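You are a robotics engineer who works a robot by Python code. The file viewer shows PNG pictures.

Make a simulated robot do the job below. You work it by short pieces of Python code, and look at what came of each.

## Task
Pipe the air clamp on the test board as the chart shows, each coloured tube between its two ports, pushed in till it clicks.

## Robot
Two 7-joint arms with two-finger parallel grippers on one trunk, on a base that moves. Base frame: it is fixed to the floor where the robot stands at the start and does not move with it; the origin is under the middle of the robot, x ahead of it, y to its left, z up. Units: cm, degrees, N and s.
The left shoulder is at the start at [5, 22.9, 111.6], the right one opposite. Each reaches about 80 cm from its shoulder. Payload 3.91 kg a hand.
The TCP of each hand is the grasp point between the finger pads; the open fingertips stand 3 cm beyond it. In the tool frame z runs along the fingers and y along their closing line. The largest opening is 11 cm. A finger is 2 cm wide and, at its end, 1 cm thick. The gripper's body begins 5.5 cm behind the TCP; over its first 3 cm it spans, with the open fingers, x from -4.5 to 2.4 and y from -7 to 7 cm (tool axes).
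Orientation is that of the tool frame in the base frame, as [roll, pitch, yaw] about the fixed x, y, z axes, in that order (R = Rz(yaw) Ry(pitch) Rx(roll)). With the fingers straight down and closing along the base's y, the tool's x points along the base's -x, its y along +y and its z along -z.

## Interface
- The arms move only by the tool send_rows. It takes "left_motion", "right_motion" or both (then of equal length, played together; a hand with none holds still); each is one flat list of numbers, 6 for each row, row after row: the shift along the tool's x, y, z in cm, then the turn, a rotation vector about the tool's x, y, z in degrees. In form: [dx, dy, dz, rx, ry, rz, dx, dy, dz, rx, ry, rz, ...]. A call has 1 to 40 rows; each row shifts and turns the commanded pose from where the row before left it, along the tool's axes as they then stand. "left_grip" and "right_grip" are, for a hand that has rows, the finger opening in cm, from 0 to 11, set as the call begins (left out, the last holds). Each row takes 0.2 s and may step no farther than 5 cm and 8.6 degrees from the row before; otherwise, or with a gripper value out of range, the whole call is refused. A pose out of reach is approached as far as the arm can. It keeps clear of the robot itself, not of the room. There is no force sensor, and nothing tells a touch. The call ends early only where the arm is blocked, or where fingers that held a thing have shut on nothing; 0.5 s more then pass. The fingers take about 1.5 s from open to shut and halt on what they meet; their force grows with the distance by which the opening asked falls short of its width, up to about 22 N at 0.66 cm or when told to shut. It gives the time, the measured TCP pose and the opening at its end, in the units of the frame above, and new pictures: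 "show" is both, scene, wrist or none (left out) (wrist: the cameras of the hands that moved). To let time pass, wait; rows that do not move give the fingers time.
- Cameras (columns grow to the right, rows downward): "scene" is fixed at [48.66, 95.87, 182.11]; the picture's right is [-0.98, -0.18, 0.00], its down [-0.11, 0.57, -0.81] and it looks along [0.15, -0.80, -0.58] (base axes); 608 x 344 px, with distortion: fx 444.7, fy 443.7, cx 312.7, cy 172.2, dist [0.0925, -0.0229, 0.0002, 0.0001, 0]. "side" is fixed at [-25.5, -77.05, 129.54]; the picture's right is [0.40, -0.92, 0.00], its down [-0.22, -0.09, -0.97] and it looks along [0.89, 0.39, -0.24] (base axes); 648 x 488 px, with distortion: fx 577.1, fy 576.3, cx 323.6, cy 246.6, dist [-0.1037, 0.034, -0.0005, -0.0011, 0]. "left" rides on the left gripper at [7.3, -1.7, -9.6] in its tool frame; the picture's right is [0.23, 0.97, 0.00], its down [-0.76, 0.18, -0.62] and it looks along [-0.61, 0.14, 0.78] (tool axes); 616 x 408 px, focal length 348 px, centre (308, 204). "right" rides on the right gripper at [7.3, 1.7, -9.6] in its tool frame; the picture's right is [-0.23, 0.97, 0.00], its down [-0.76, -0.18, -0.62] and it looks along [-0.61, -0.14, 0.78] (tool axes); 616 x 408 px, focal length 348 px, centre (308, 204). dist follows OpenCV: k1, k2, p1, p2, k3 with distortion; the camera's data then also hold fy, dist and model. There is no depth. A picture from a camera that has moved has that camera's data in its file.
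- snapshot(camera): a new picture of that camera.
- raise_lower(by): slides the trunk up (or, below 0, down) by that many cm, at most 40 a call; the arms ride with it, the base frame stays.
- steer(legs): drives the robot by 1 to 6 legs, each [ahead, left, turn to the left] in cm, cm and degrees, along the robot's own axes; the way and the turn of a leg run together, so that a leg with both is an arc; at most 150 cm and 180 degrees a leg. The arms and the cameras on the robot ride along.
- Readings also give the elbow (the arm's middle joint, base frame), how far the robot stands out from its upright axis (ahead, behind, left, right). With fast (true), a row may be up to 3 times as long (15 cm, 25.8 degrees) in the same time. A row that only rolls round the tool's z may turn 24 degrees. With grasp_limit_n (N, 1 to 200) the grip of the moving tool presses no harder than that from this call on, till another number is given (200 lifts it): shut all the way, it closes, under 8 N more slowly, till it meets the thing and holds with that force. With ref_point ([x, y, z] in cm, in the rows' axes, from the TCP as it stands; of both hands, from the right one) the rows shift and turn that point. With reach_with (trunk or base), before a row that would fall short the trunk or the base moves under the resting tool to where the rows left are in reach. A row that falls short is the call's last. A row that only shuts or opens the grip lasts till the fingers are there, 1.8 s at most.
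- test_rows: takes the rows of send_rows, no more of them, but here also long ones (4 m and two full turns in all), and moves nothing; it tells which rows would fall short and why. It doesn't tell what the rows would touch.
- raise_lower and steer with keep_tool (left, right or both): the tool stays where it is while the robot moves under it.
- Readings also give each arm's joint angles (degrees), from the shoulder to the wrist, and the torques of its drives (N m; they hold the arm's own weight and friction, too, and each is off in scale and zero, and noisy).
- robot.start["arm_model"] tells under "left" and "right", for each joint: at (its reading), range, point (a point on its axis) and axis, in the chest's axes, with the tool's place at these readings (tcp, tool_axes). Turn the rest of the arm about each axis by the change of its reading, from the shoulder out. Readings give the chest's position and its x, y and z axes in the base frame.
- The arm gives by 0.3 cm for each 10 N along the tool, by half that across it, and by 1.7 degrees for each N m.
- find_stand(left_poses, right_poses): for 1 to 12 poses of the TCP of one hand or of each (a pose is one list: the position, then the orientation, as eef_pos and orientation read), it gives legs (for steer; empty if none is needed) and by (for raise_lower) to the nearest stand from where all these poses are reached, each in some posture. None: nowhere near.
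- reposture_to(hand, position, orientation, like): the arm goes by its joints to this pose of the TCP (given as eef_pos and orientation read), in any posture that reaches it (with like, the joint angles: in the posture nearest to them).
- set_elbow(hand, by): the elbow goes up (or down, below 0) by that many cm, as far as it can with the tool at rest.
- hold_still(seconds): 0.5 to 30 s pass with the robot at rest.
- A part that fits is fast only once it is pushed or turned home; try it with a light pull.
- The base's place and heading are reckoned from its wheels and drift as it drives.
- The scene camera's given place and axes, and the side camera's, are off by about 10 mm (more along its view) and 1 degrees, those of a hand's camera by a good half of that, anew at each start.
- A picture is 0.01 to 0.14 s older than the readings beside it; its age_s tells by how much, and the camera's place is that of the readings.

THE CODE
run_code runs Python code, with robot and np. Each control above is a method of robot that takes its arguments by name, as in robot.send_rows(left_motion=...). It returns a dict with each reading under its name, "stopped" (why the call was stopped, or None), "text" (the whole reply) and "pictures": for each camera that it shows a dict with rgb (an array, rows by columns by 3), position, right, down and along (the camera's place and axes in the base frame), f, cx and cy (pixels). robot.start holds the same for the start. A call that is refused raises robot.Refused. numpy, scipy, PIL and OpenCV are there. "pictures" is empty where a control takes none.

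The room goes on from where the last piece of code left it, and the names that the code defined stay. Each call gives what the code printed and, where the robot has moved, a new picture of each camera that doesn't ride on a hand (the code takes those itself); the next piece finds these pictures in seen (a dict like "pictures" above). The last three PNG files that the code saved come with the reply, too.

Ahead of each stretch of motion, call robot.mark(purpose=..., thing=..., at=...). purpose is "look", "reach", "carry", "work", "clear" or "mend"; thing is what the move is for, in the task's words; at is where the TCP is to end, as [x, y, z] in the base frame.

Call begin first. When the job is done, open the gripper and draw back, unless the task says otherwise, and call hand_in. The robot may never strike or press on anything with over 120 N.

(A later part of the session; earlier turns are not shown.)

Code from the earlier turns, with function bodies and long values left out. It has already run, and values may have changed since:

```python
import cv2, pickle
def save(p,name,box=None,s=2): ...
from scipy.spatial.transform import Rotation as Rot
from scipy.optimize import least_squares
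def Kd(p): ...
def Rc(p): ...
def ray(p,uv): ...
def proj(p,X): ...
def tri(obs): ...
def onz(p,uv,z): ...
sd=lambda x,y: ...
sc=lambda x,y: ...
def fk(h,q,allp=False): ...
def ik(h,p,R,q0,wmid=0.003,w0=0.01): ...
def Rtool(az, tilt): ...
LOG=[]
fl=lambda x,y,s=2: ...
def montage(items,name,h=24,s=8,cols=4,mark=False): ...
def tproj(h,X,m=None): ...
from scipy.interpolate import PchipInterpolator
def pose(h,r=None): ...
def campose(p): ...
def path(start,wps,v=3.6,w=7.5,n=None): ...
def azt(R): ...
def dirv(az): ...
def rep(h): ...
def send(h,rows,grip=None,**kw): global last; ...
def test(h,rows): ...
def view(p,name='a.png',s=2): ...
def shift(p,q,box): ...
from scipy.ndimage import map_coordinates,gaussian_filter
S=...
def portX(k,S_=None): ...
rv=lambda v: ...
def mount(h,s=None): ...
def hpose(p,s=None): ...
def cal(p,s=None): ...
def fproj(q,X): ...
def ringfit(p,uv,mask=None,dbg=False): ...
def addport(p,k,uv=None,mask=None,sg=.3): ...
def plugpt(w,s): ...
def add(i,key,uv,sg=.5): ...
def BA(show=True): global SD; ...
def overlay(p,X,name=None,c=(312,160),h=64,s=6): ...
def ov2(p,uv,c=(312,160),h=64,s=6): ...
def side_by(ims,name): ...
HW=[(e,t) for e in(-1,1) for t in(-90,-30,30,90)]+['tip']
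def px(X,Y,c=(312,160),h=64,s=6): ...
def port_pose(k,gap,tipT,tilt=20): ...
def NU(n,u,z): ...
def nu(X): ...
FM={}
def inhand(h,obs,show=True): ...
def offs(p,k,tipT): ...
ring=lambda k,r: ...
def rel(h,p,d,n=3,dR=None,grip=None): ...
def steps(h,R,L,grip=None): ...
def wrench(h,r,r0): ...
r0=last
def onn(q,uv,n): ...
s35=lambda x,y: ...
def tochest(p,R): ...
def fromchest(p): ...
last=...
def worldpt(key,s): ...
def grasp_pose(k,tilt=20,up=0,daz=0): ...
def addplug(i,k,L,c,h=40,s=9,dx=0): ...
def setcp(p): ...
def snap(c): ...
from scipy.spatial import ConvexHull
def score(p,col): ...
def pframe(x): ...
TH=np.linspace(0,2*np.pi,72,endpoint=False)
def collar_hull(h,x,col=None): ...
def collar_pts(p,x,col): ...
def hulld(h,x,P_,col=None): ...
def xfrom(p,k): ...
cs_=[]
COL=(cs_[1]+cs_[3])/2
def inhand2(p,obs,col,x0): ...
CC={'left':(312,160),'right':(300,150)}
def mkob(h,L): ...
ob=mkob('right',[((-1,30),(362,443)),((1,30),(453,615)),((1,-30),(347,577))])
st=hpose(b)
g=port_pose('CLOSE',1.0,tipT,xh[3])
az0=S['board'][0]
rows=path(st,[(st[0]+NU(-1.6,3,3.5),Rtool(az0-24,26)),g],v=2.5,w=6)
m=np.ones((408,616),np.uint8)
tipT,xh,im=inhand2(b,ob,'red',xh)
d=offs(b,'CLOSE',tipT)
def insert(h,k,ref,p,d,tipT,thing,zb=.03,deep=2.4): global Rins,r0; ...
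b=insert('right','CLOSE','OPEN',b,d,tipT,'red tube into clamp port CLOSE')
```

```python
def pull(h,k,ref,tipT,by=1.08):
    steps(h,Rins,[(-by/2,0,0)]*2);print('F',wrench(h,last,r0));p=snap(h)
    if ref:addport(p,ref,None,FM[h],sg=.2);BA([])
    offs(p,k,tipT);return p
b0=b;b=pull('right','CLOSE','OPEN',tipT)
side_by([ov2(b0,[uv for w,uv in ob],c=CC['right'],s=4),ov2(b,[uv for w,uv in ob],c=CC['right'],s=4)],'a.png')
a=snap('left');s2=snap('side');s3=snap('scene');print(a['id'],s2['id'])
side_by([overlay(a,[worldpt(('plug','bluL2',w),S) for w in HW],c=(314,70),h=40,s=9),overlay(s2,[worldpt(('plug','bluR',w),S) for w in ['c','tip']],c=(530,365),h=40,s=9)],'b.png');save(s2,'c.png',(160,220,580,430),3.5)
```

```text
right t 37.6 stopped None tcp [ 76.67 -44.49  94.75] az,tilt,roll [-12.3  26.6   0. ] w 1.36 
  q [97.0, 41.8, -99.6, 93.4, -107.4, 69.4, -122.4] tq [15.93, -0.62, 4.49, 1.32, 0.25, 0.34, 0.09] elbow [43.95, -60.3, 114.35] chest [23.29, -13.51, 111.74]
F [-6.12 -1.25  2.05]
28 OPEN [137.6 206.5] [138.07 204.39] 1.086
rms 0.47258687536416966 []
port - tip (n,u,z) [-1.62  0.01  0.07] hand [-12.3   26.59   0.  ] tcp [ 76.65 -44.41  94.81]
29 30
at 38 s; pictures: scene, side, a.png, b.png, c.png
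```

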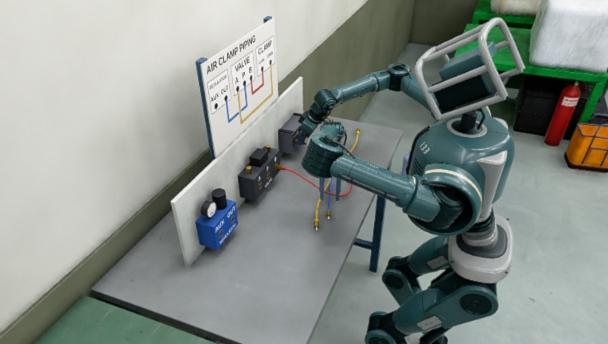

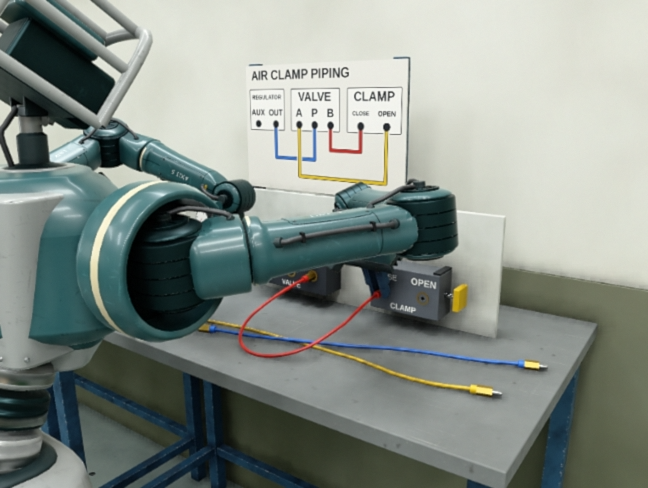

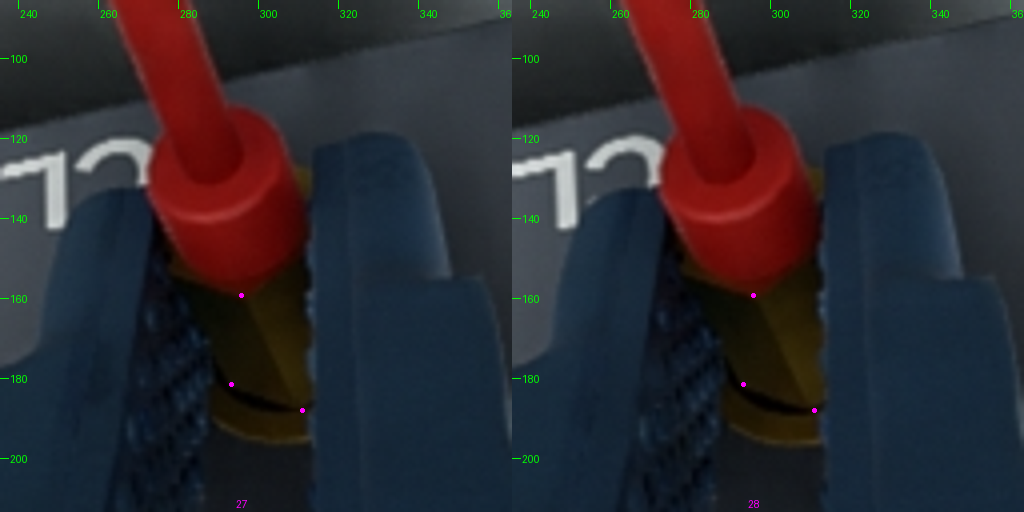

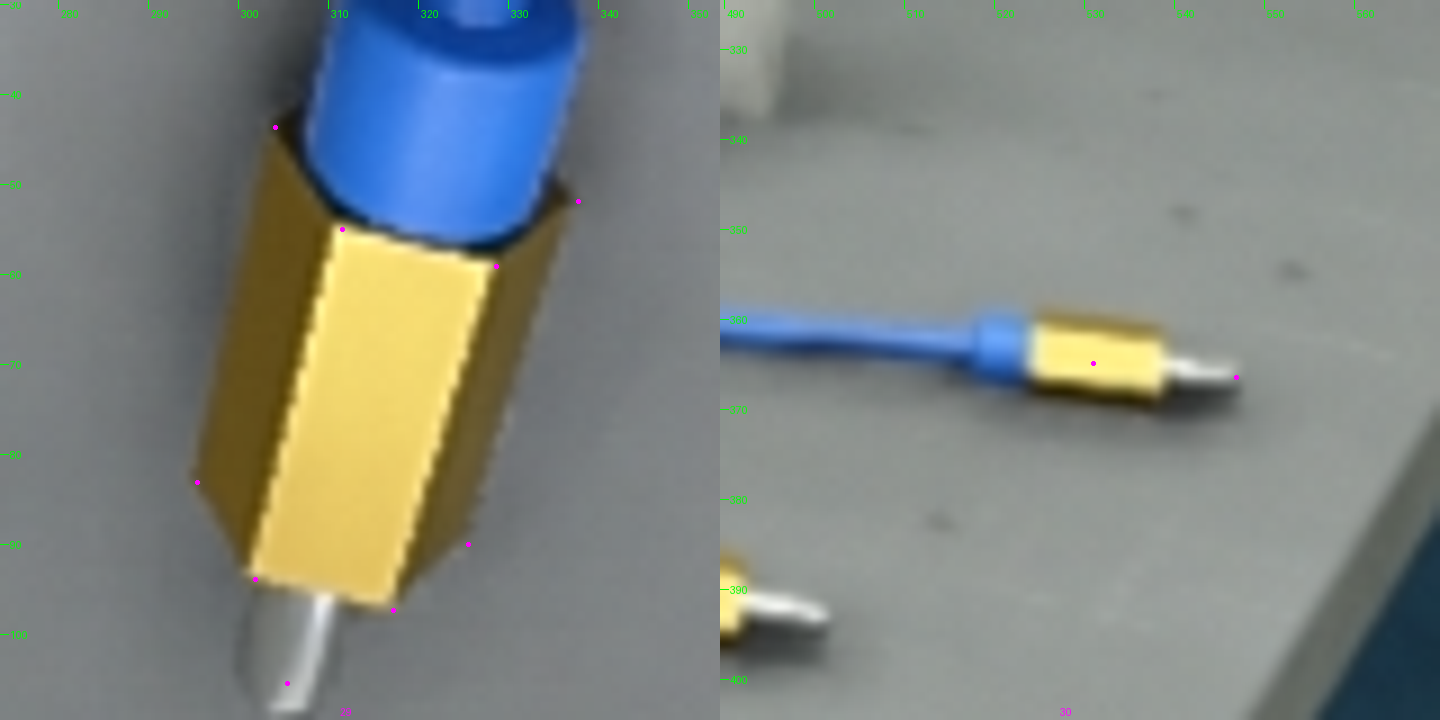

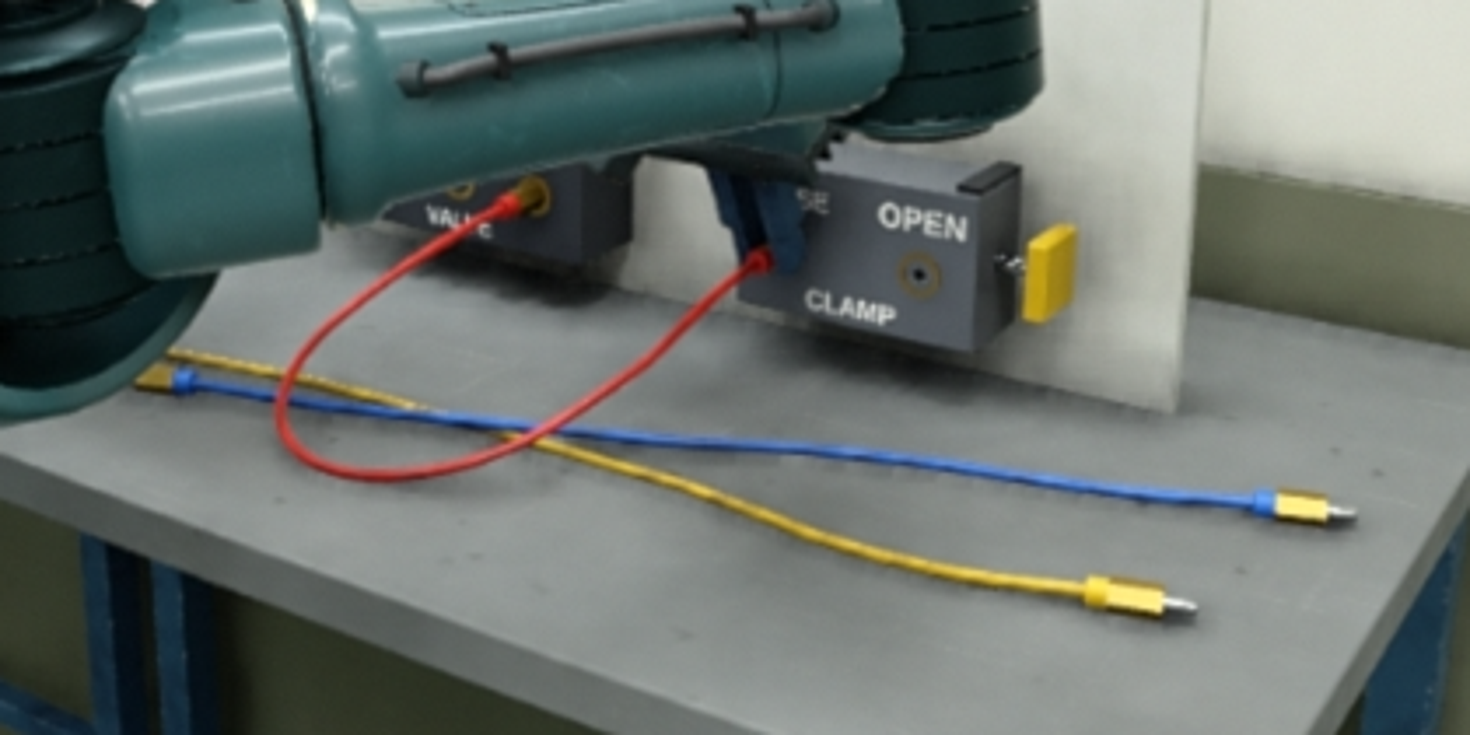

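```python
g=grasp_pose('bluR',up=4.5);st=hpose(b);az0=S['board'][0]
rows=np.vstack([np.zeros(6),path(st,[(st[0]+NU(-2.5,-.3,3.2),st[1]),(NU(79,-44,97.5),Rtool(az0-35,22)),g],v=3.2)]);test('right',rows)
robot.mark(purpose='clear',thing='red tube',at=g[0].round(1).tolist())
send('right',rows,grip=3.8);b=snap('right');a=snap('left');s2=snap('side');print(b['id'],a['id'])
side_by([overlay(b,[worldpt(('plug','bluR',w),S) for w in HW],c=(290,85),h=40,s=9),overlay(a,[worldpt(('plug','bluL2',w),S) for w in HW],c=(314,70),h=40,s=9)],'a.png')
```

```text
15 every row is in reach
right t 41.5 stopped None tcp [ 69.31 -73.37  92.63] az,tilt,roll [-81.74  19.8   -0.38] w 3.79 
  q [94.6, 54.3, -100.6, 64.1, -104.3, 82.4, -97.6] tq [16.63, -0.14, 3.83, 0.24, -0.23, -0.13, 0.05] elbow [38.89, -64.12, 112.97] chest [23.35, -13.65, 111.66]
32 33
at 42 s; pictures: scene, side, a.png
```

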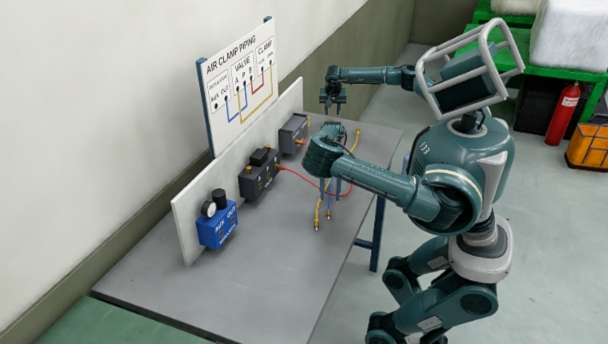

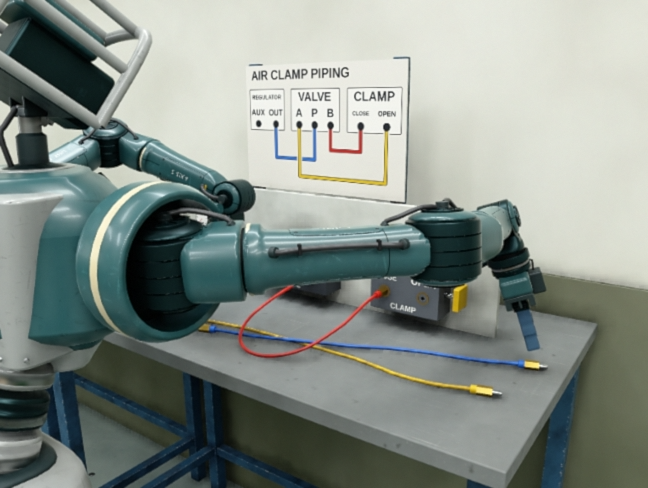

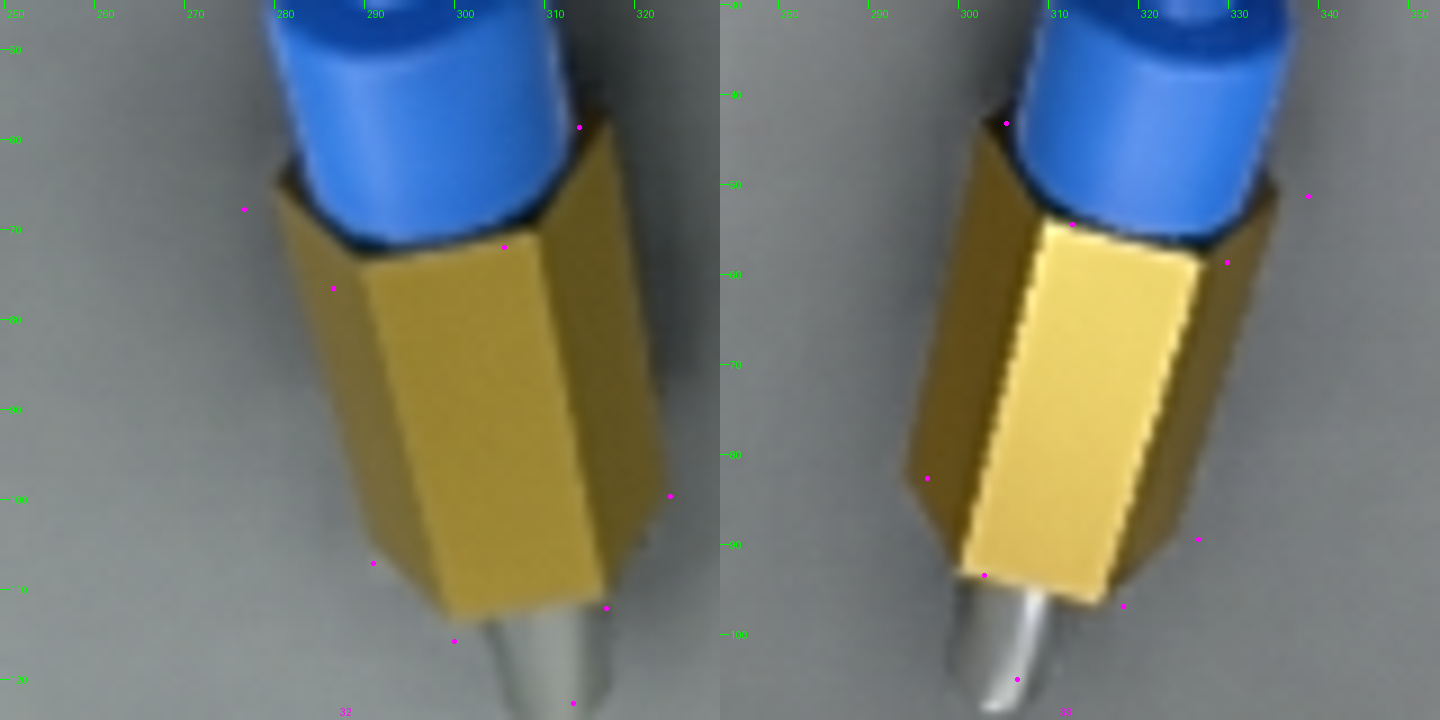

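```python
addplug(32,'bluR',[(361,264),(537,229),(449,623),(606,598),(274,181),(610,113),(370,541),(670,490)],(290,85))
addplug(33,'bluL2',[(1044,218),(1205,258),(960,574),(1103,606),(984,122),(1281,192),(902,476),(1175,538)],(314,70),dx=720)
BA(['zp','bluR','bluL2','e32','e33'])
def send2(L,Rr,gl=None,gr=None,dry=False):
    global last
    a=dict(left_motion=[float(x) for x in np.ravel(L)],right_motion=[float(x) for x in np.ravel(Rr)])
    if dry:print(len(L),robot.test_rows(**a)['text']);return
    if gl is not None:a['left_grip']=gl
    if gr is not None:a['right_grip']=gr
    last=robot.send_rows(**a);rep('left');rep('right')
gl=grasp_pose('bluL2',up=.05);gr=grasp_pose('bluR',up=.05)
L=path(hpose(a),[gl],n=5);Rr=path(hpose(b),[gr],n=5);send2(L,Rr,dry=True)
robot.mark(purpose='reach',thing='blue tube',at=gr[0].round(1).tolist())
send2(L,Rr);a=snap('left');b=snap('right');print(a['id'],b['id'],gl[0],hpose(a)[0],gr[0],hpose(b)[0])
def nominal(h,x=(-.28,0,2.86,20,0,0)):
    c,R=pframe(np.array(x));return tproj(h,[c+R@plugpt(w,S) for w in HW],mount(h))
side_by([ov2(a,nominal('left'),c=CC['left']),ov2(b,nominal('right'),c=CC['right'])],'a.png')
```

```text
zp [85.663] +- [0.08]
bluR [69.812, -74.472, -85.295] +- [0.07 0.1  0.38]
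bluL2 [62.316, -13.444, 97.022] +- [0.06 0.08 0.31]
e32 [0.001, -0.013, 0.062, -0.007, -0.002, 0.001] +- [0.07 0.07 0.07 0.08 0.08 0.08]
e33 [-0.081, -0.005, -0.025, -0.009, 0.01, 0.002] +- [0.06 0.07 0.07 0.08 0.08 0.08]
rms 0.47364571262164334 []
5 every row is in reach
left t 43.1 stopped None tcp [ 62.37 -14.7   88.16] az,tilt,roll [-262.8   20.1    0. ] w 3.77 
  q [104.0, 10.7, -116.3, 98.7, -75.2, 84.8, 9.3] tq [17.76, 0.86, 6.97, -1.6, -0.11, 0.27, 0.04] elbow [63.06, 6.25, 118.42] chest [23.34, -13.65, 111.69]
right t 43.1 stopped None tcp [ 69.65 -73.43  88.37] az,tilt,roll [-85.13  19.8   -0.09] w 3.79 
  q [91.0, 52.1, -103.5, 61.3, -103.5, 77.4, -93.2] tq [17.07, 0.02, 3.79, 0.18, -0.16, 0.04, -0.01] elbow [39.7, -63.89, 111.6] chest [23.34, -13.65, 111.69]
35 36 [ 62.46 -14.65  88.27] [ 62.42 -14.74  88.23] [ 69.71 -73.26  88.27] [ 69.61 -73.36  88.24]
at 43 s; pictures: scene, side, a.png
```

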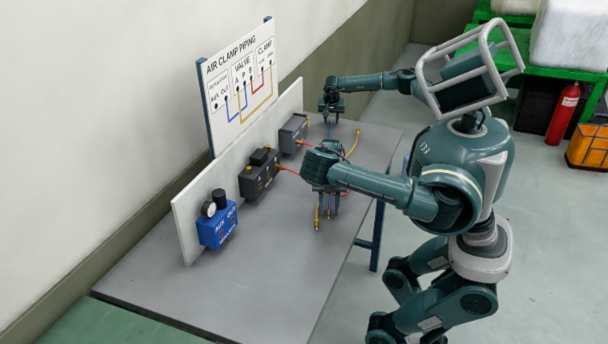

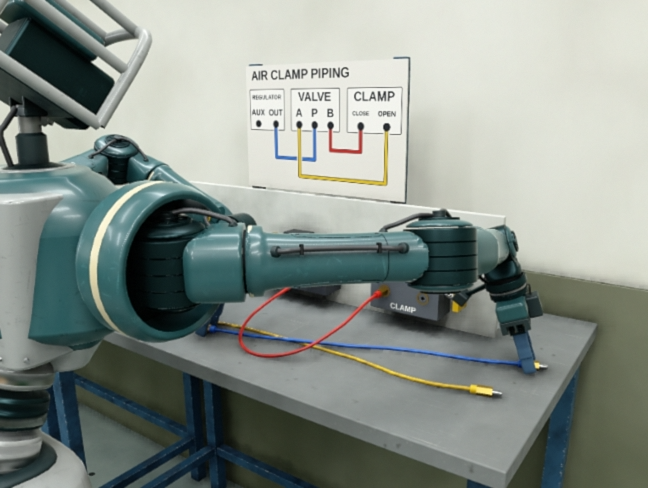

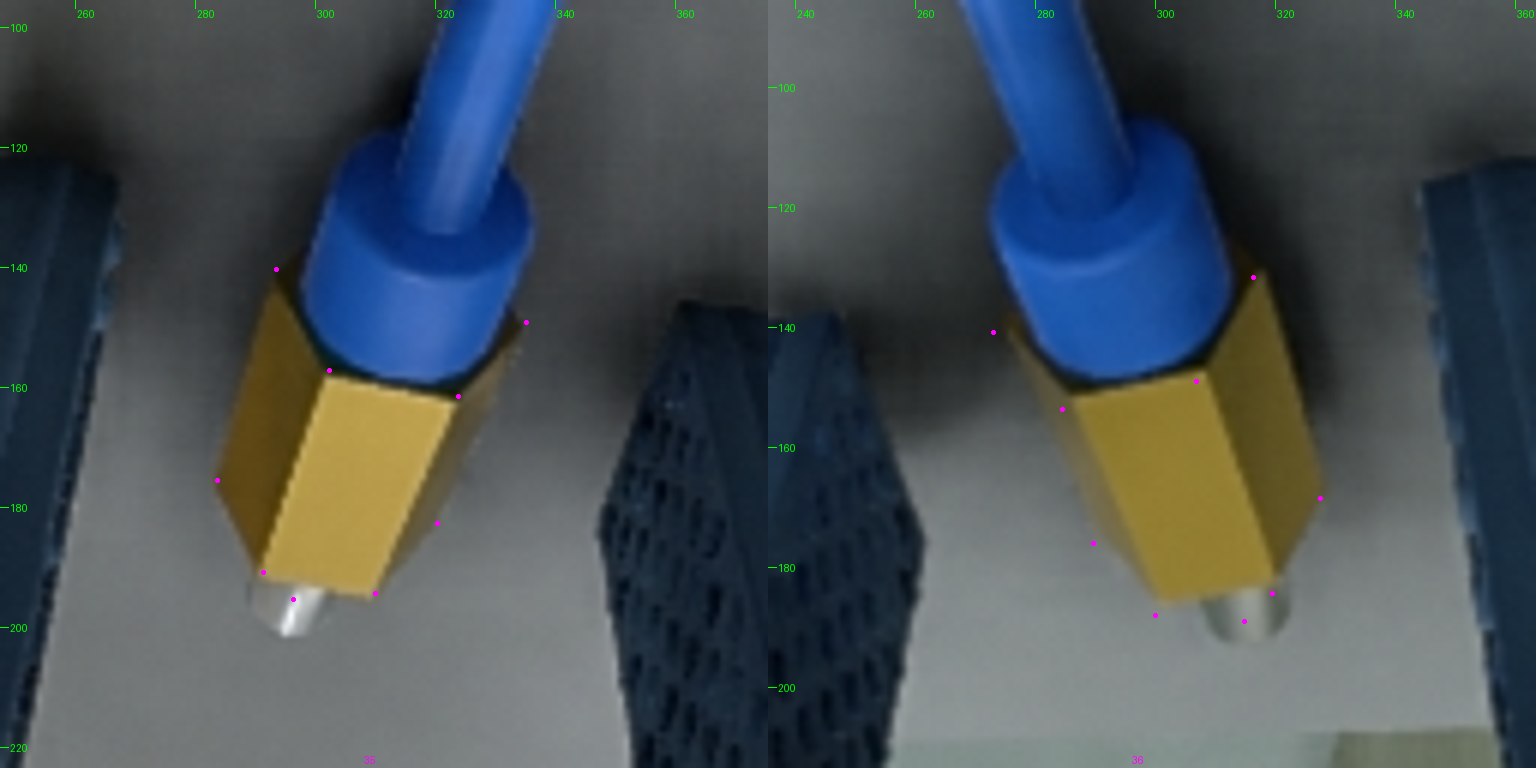

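```python
addplug(35,'bluL2',[(325,375),(457,402),(260,578),(373,600),(275,276),(523,326),(214,486),None],CC['left'],64,6)
addplug(36,'bluR',[(1075,396),(1206,369),(1160,604),(1276,581),(1005,318),(1263,266),None,(1325,487)],CC['right'],64,6,768)
BA(['zp','left','right','hex','board','OUT','P'])
XH={'left':xfrom(a,'bluL2'),'right':xfrom(b,'bluR')};print(XH)
send2(np.zeros((1,6)),np.zeros((1,6)),0,0);a=snap('left');b=snap('right')
side_by([ov2(a,nominal('left'),c=CC['left']),ov2(b,nominal('right'),c=CC['right'])],'a.png')
def tpath(start,wps,ts,N):
    ps=np.array([start[0]]+[x[0] for x in wps],float);R0=start[1]
    rvs=np.array([np.zeros(3)]+[Rot.from_matrix(x[1]@R0.T).as_rotvec() for x in wps]);f=PchipInterpolator(np.r_[0,ts],np.c_[ps,rvs])
    k=np.arange(N);vel=np.minimum(1,np.minimum(k+1,N-k)/3.);ss=np.r_[0,np.cumsum(vel)]/vel.sum()*ts[-1]
    out=[(q[:3],Rot.from_rotvec(q[3:]).as_matrix()@R0) for q in f(ss)]
    return np.array([np.r_[a[1].T@(b[0]-a[0]),np.degrees(Rot.from_matrix(a[1].T@b[1]).as_rotvec())] for a,b in zip(out,out[1:])]),out
def tipof(x):
    x=np.array(x);x[[1,4]]=0;c,R=pframe(x);return c+R@plugpt('tip',S)
az0=S['board'][0];WP=lambda n,u,z,ps,t=20:(NU(n,u,z),Rtool(az0+ps,t))
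gl=port_pose('OUT',1.2,tipof(XH['left']));gr=port_pose('P',1.2,tipof(XH['right']))
ts=[3.5,8,13.5,19.5,23]
L,oL=tpath(hpose(a),[WP(63.3,0,90.3,92),WP(63,4,91,62),WP(66,13,96,35),WP(75,19.5,96.5,8),gl],ts,26)
Rr,oR=tpath(hpose(b),[WP(75,-53,91.5,-68),WP(65,-45,91.8,-56),WP(66,-27,97.5,-32),WP(74,-7,98,-6),gr],ts,26)
print(np.array([np.linalg.norm(x[0]-y[0]) for x,y in zip(oL,oR)]),np.linalg.norm(Rr[:,:3],axis=1).max(),np.linalg.norm(L[:,3:],axis=1).max());send2(L,Rr,dry=True)
```

```text
left [0.117, -0.104, -0.294, 0.123, 0.065, -0.135] +- [0.04 0.03 0.06 0.13 0.1  0.06]
right [-0.275, 0.35, 0.119, -0.872, -0.384, 0.111] +- [0.03 0.03 0.06 0.11 0.12 0.08]
board [-12.039, 86.94, 92.421] +- [0.07 0.06 0.06]
hex [0.855, 2.427, 1.403] +- [0.01 0.01 0.05]
zp [85.655] +- [0.07]
OUT [20.141] +- [0.13]
P [-3.668] +- [0.12]
rms 0.4740770612260493 []
{'left': array([-0.3 , -0.02,  2.82, 20.03,  0.12,  0.  ]), 'right': array([-0.24,  0.06,  2.93, 19.84,  0.48,  0.  ])}
left t 43.8 stopped None tcp [ 62.38 -14.69  88.16] az,tilt,roll [-262.8   20.1    0. ] w 1.6 
  q [104.0, 10.7, -116.3, 98.7, -75.2, 84.8, 9.4] tq [17.45, 0.19, 7.32, -1.65, 0.05, 0.24, 0.04] elbow [62.87, 6.36, 118.51] chest [23.35, -13.65, 111.69]
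right t 43.8 stopped None tcp [ 69.66 -73.42  88.38] az,tilt,roll [-85.13  19.8   -0.09] w 1.57 
  q [91.0, 52.1, -103.4, 61.3, -103.5, 77.4, -93.2] tq [16.28, 0.22, 3.66, -0.07, -0.13, 0.03, 0.02] elbow [39.7, -63.89, 111.6] chest [23.35, -13.65, 111.69]
[59.06 58.6  57.71 56.4  55.12 53.85 52.69 51.64 50.63 49.5  48.15 46.75 45.28 43.73 42.04 40.2  38.04 35.54 32.94 30.47 28.37 26.89 26.05 25.26 24.5  24.03
 23.81] 4.022984570621932 6.790010530244458
26 every row is in reach
at 44 s; pictures: scene, side, a.png
```

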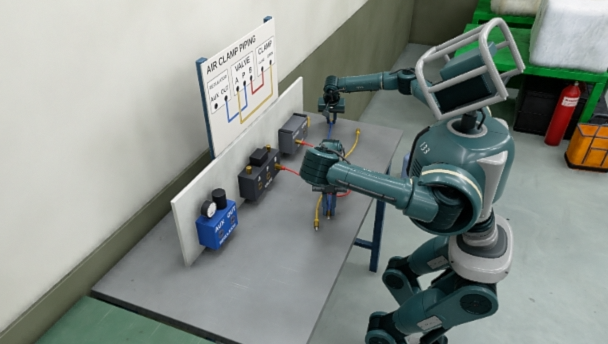

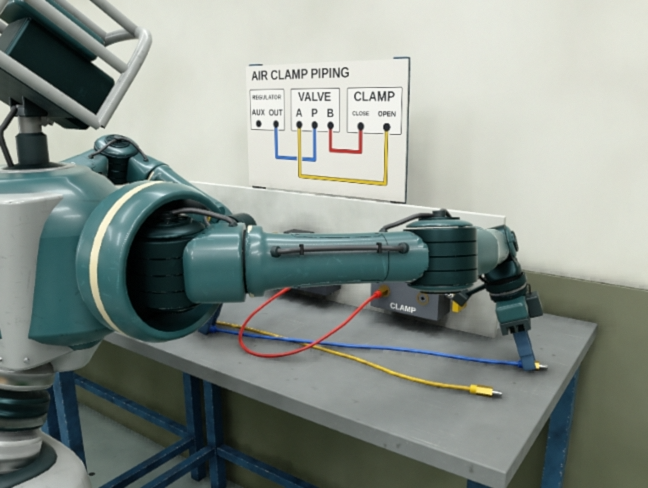

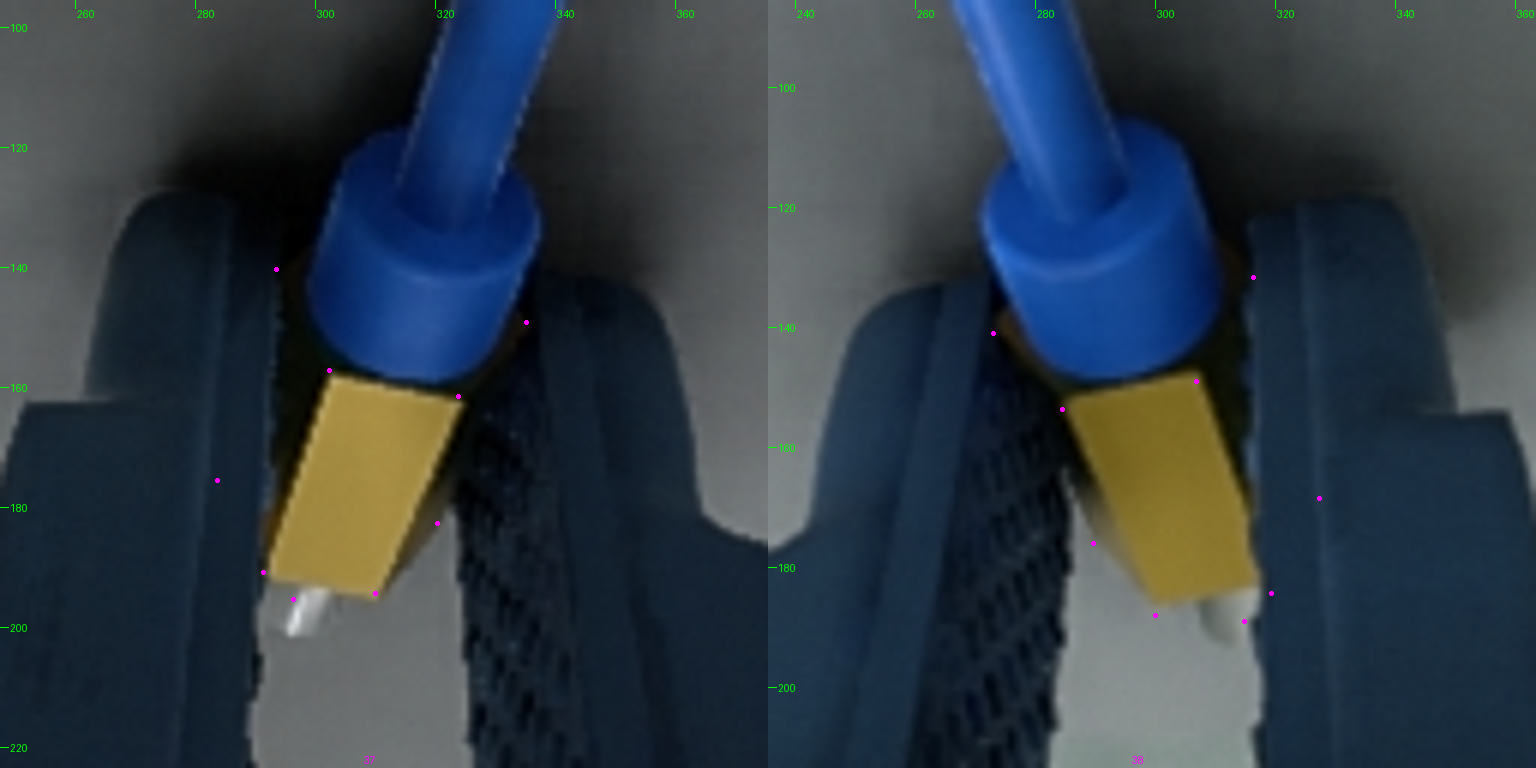

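```python
L,oL=tpath(hpose(a),[WP(63.3,0,90.3,92),WP(63,4,91,62),WP(63.8,7,92.5,52)],[3.5,8,10],12)
Rr,oR=tpath(hpose(b),[WP(75,-53,91.5,-68),WP(65.5,-45,91.8,-56),WP(64.5,-39.5,93.5,-48)],[3.5,8,10],12)
robot.mark(purpose='carry',thing='blue tube',at=gr[0].round(1).tolist())
send2(L,Rr);a=snap('left');b=snap('right');s2=snap('side');s3=snap('scene');print(a['id'])
save(s2,'c.png',(100,220,580,450),3);save(s3,'b.png',(220,90,420,260),4);side_by([a['rgb'][::-1,::-1],b['rgb'][::-1,::-1]],'a.png')
```

```text
left t 46.7 stopped None tcp [63.74 -6.51 92.37] az,tilt,roll [40.13 20.    0.09] w 1.6 
  q [114.6, 29.9, -118.5, 123.7, -93.2, 81.0, -38.8] tq [15.61, -0.45, 7.4, -2.0, -0.17, 0.28, 0.13] elbow [60.03, 16.85, 122.33] chest [23.2, -13.59, 111.69]
right t 46.7 stopped None tcp [ 55.08 -51.81  93.6 ] az,tilt,roll [-60.23  20.1   -0.09] w 1.57 
  q [101.0, 70.2, -102.6, 130.1, -107.6, 92.5, -71.0] tq [9.75, -1.75, 4.08, 0.88, -0.08, 0.05, 0.06] elbow [30.69, -67.07, 113.58] chest [23.2, -13.59, 111.69]
39
at 47 s; pictures: scene, side, c.png, b.png, a.png
```

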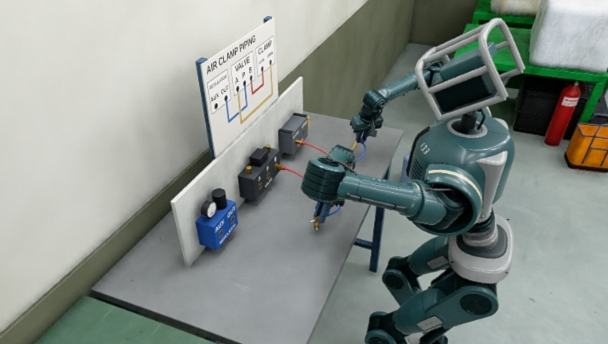

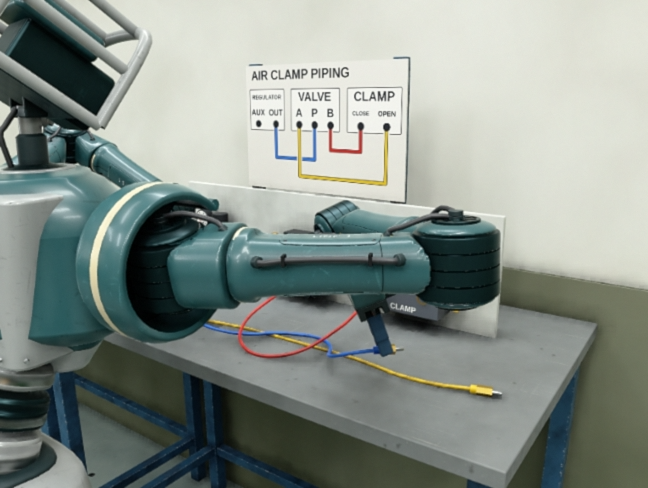

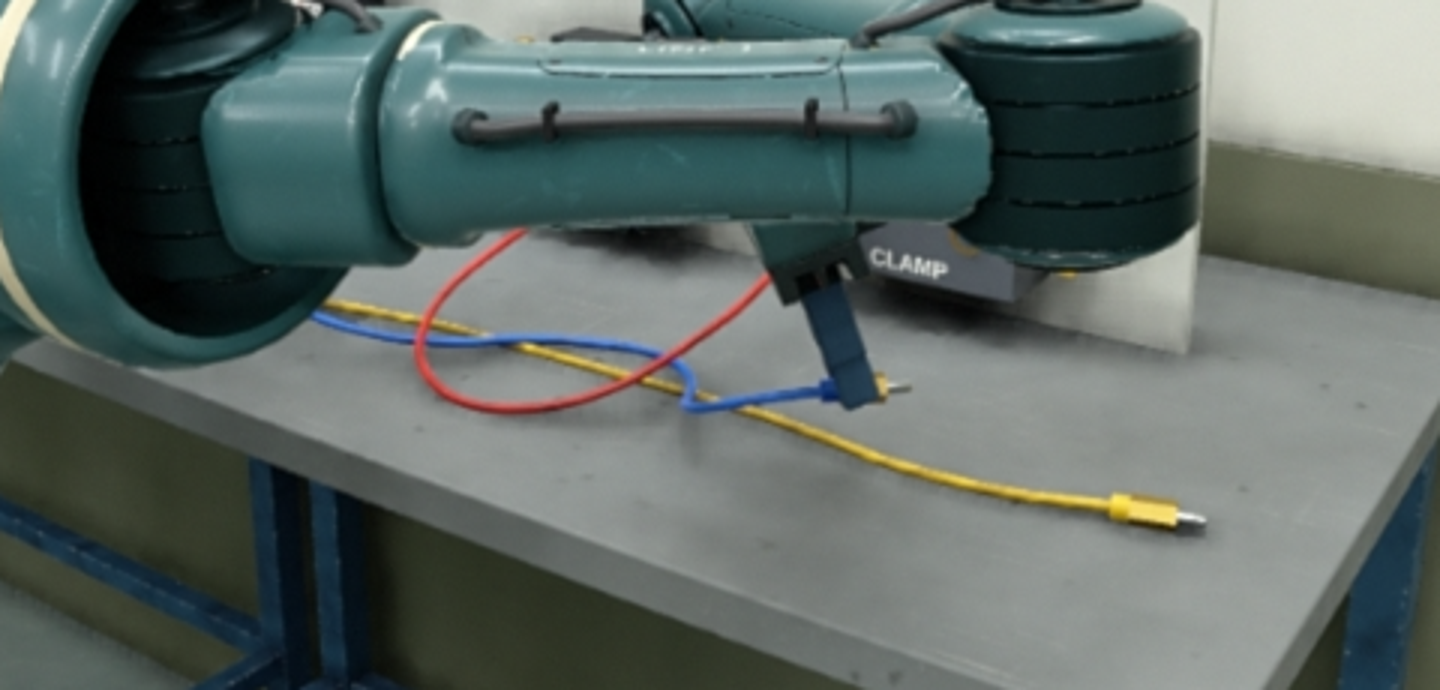

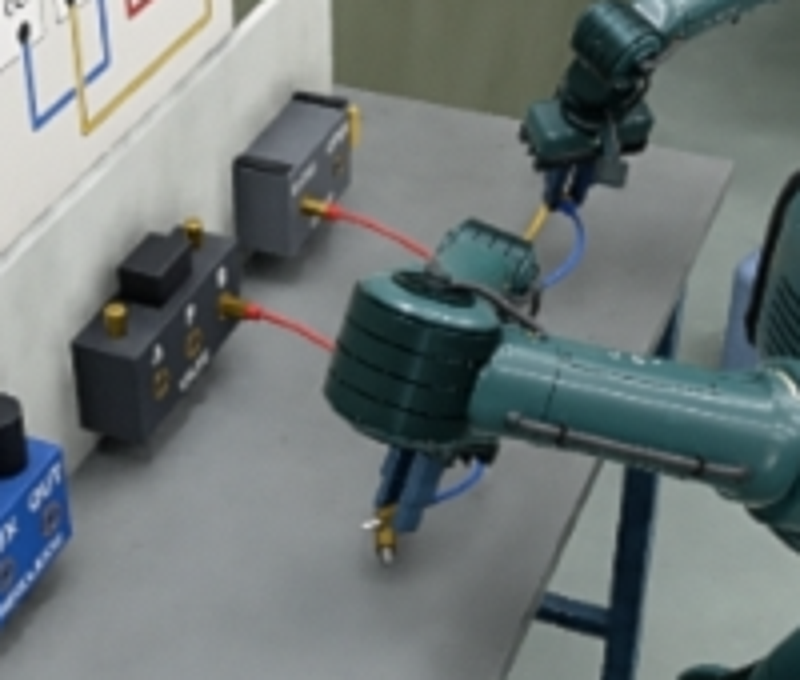

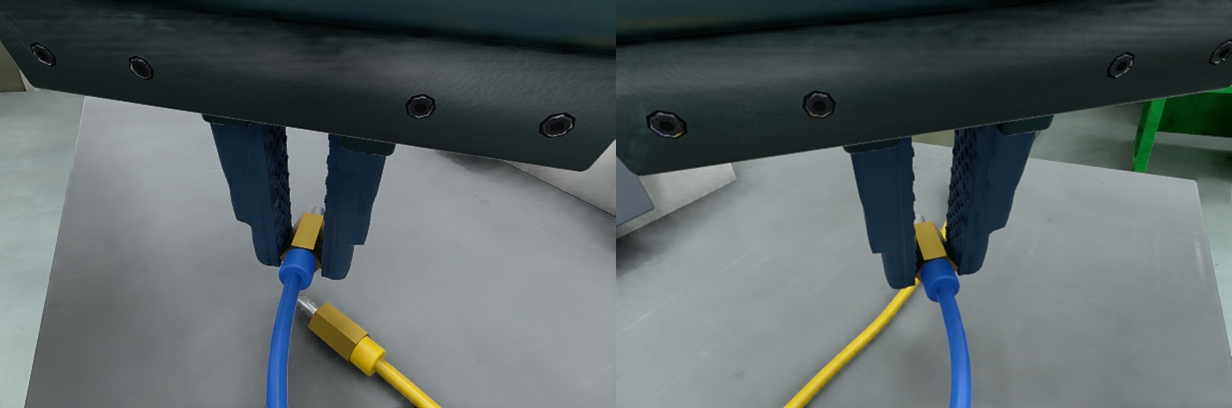

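```python
cs=cal(s2);csc=cal(s3)
s33=lambda x,y:((x+.5)/3-.5+100,(y+.5)/3-.5+220)
for z in(85.3,86.5,88):
    print(z,[nu(onz(cs,s33(*p),z))[:2].round(1).tolist() for p in[(420,350),(435,385),(470,404),(510,410),(560,404),(620,385)]],nu(onz(csc,(350.5,187),z)))
print('blue',[nu(onz(cs,s33(*p),85.6))[:2].round(1).tolist() for p in[(380,335),(450,342),(530,339),(620,345),(670,360),(690,385)]])
L,oL=tpath(hpose(a),[WP(60,17,92,62),WP(57,25.5,92,66)],[3,6],9)
Rr,oR=tpath(hpose(b),[WP(60,-36.5,92.5,-62),WP(58,-31.5,92,-68)],[3,6],9)
print(np.array([np.linalg.norm(x[0]-y[0]) for x,y in zip(oL,oR)]));send2(L,Rr,dry=True)
```

```text
85.3 [[65.3, -8.2], [61.9, -12.7], [61.1, -16.3], [61.8, -18.8], [64.2, -20.6], [68.4, -21.9]] [ 61.41 -16.73  85.3 ]
86.5 [[63.3, -10.2], [59.9, -14.6], [59.1, -18.1], [59.9, -20.5], [62.1, -22.3], [66.3, -23.5]] [ 60.99 -15.23  86.5 ]
88 [[60.7, -12.7], [57.5, -16.9], [56.7, -20.3], [57.4, -22.6], [59.6, -24.4], [63.6, -25.5]] [ 60.47 -13.36  88.  ]
blue [[65.1, -4.9], [66.9, -9.4], [70.3, -13.3], [72.9, -18.6], [72.7, -22.6], [70.3, -25.8]]
[46.15 47.01 48.64 50.83 52.7  54.23 55.45 56.38 56.83 57.01]
9 every row is in reach
at 47 s; pictures: scene, side
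```

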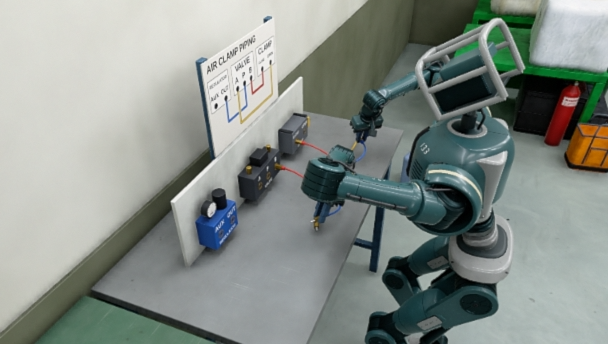

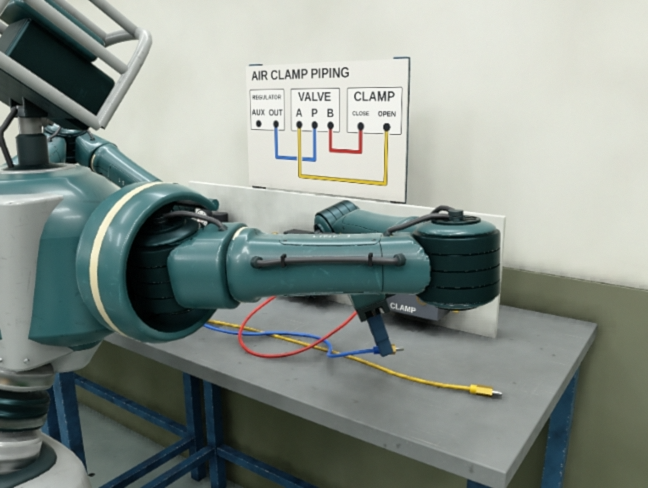

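```python
robot.mark(purpose='carry',thing='blue tube',at=oR[-1][0].round(1).tolist())
send2(L,Rr);a=snap('left');b=snap('right');s2=snap('side');s3=snap('scene');print(a['id'])
save(s2,'c.png',(100,220,580,450),3);save(s3,'b.png',(220,110,420,320),4)
```

```text
left t 48.9 stopped None tcp [61.14 13.06 91.9 ] az,tilt,roll [53.8  20.1   0.28] w 1.6 
  q [117.5, 75.4, -124.7, 139.2, -107.5, 92.0, -52.4] tq [8.76, -2.86, 6.39, -0.37, -0.48, 0.3, 0.05] elbow [46.71, 35.47, 115.11] chest [23.26, -13.57, 111.78]
right t 48.9 stopped None tcp [ 49.97 -42.83  91.84] az,tilt,roll [-79.93  20.1   -0.09] w 1.57 
  q [96.0, 54.8, -101.4, 139.2, -101.7, 101.2, -27.0] tq [10.88, -0.76, 3.57, 0.6, 0.04, 0.33, -0.03] elbow [38.28, -64.54, 113.52] chest [23.26, -13.57, 111.78]
43
at 49 s; pictures: scene, side, c.png, b.png
```

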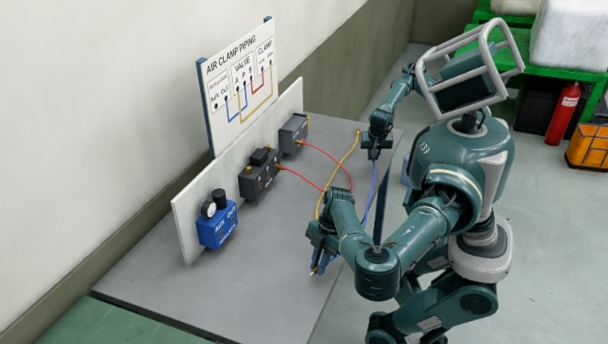

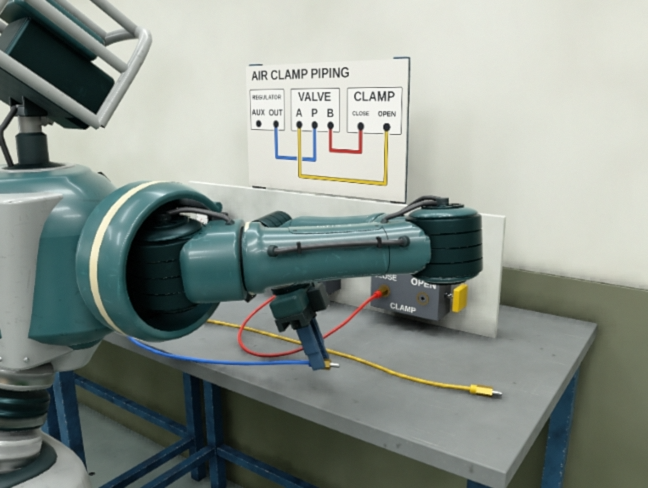

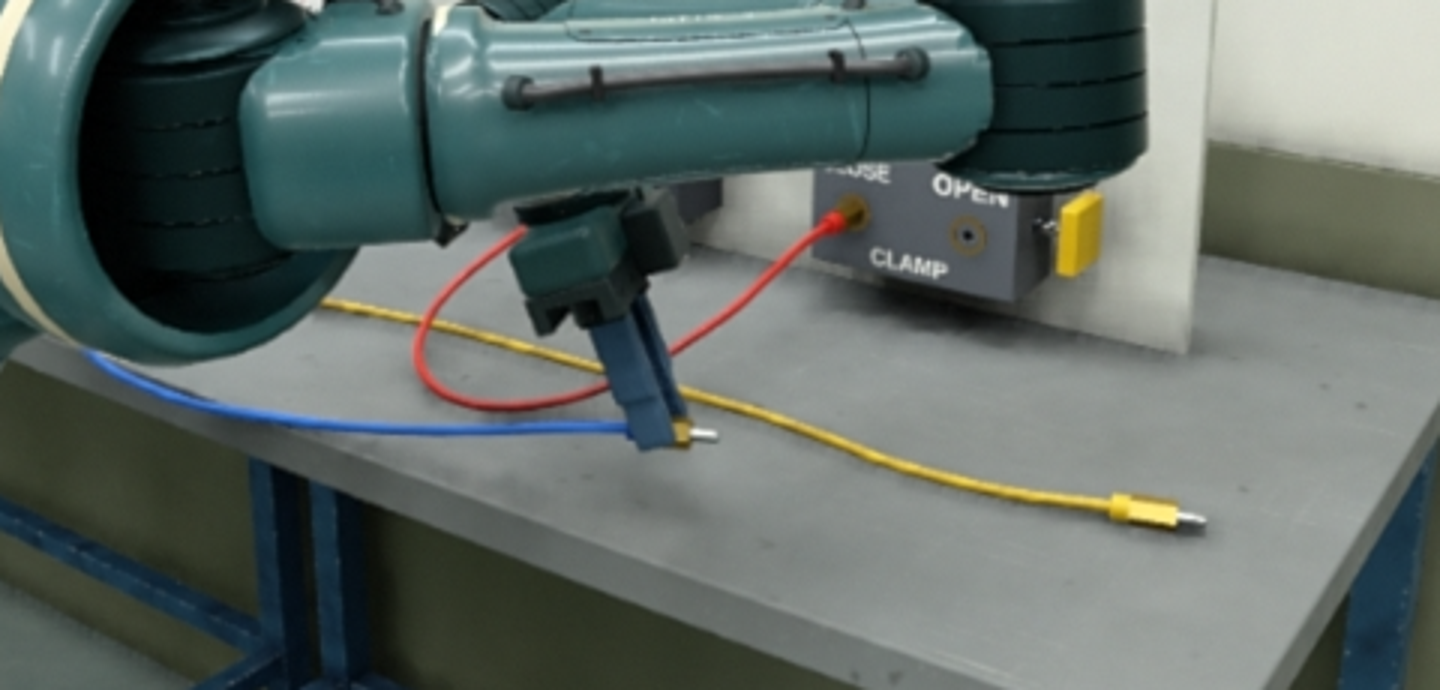

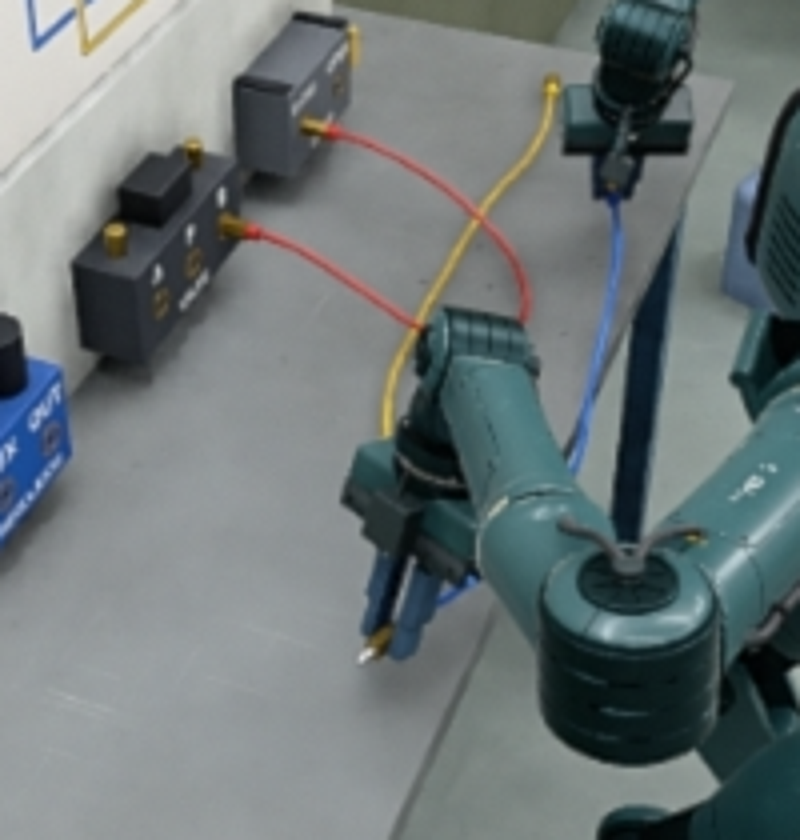

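```python
ts=[5,11,15]
L,oL=tpath(hpose(a),[WP(63,25,97,42),WP(75,21.5,97,10),gl],ts,17)
Rr,oR=tpath(hpose(b),[WP(62.5,-20,97.5,-44),WP(74.5,-5.5,98,-8),gr],ts,17)
print(np.linalg.norm(Rr[:,:3],axis=1).max(),np.linalg.norm(Rr[:,3:],axis=1).max());send2(L,Rr,dry=True)
robot.mark(purpose='carry',thing='blue tube',at=gr[0].round(1).tolist())
send2(L,Rr);a=snap('left');b=snap('right');print(a['id'],b['id'])
save(np.vstack([a['rgb'][::-1,::-1],b['rgb'][::-1,::-1]]),'b.png',s=1.5)
side_by([ov2(a,nominal('left'),c=CC['left']),ov2(b,nominal('right'),c=CC['right'])],'a.png')
side_by([overlay(a,ring('OUT',1.08)+ring('AUX',1.08),c=(345,210),h=80,s=5),overlay(b,ring('P',1.08)+ring('A',1.08),c=(375,200),h=80,s=5)],'c.png')
```

```text
3.6484295170625956 7.04270183610314
17 every row is in reach
left t 52.8 stopped None tcp [84.33  2.8  95.13] az,tilt,roll [-11.8  20.2   0. ] w 1.6 
  q [108.6, 48.2, -114.5, 91.0, -91.3, 64.1, -137.7] tq [17.67, -1.48, 8.75, -2.23, -0.31, -0.45, 0.13] elbow [57.38, 25.47, 117.92] chest [23.27, -13.59, 111.74]
right t 52.8 stopped None tcp [ 79.67 -21.01  95.39] az,tilt,roll [-12.4  20.4   0. ] w 1.57 
  q [94.9, 3.9, -94.4, 70.0, -103.0, 80.1, -110.7] tq [18.81, 0.99, 4.33, 0.27, -0.21, -0.26, 0.06] elbow [54.1, -42.96, 114.26] chest [23.27, -13.59, 111.74]
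47 48
at 53 s; pictures: scene, side, b.png, a.png, c.png
```

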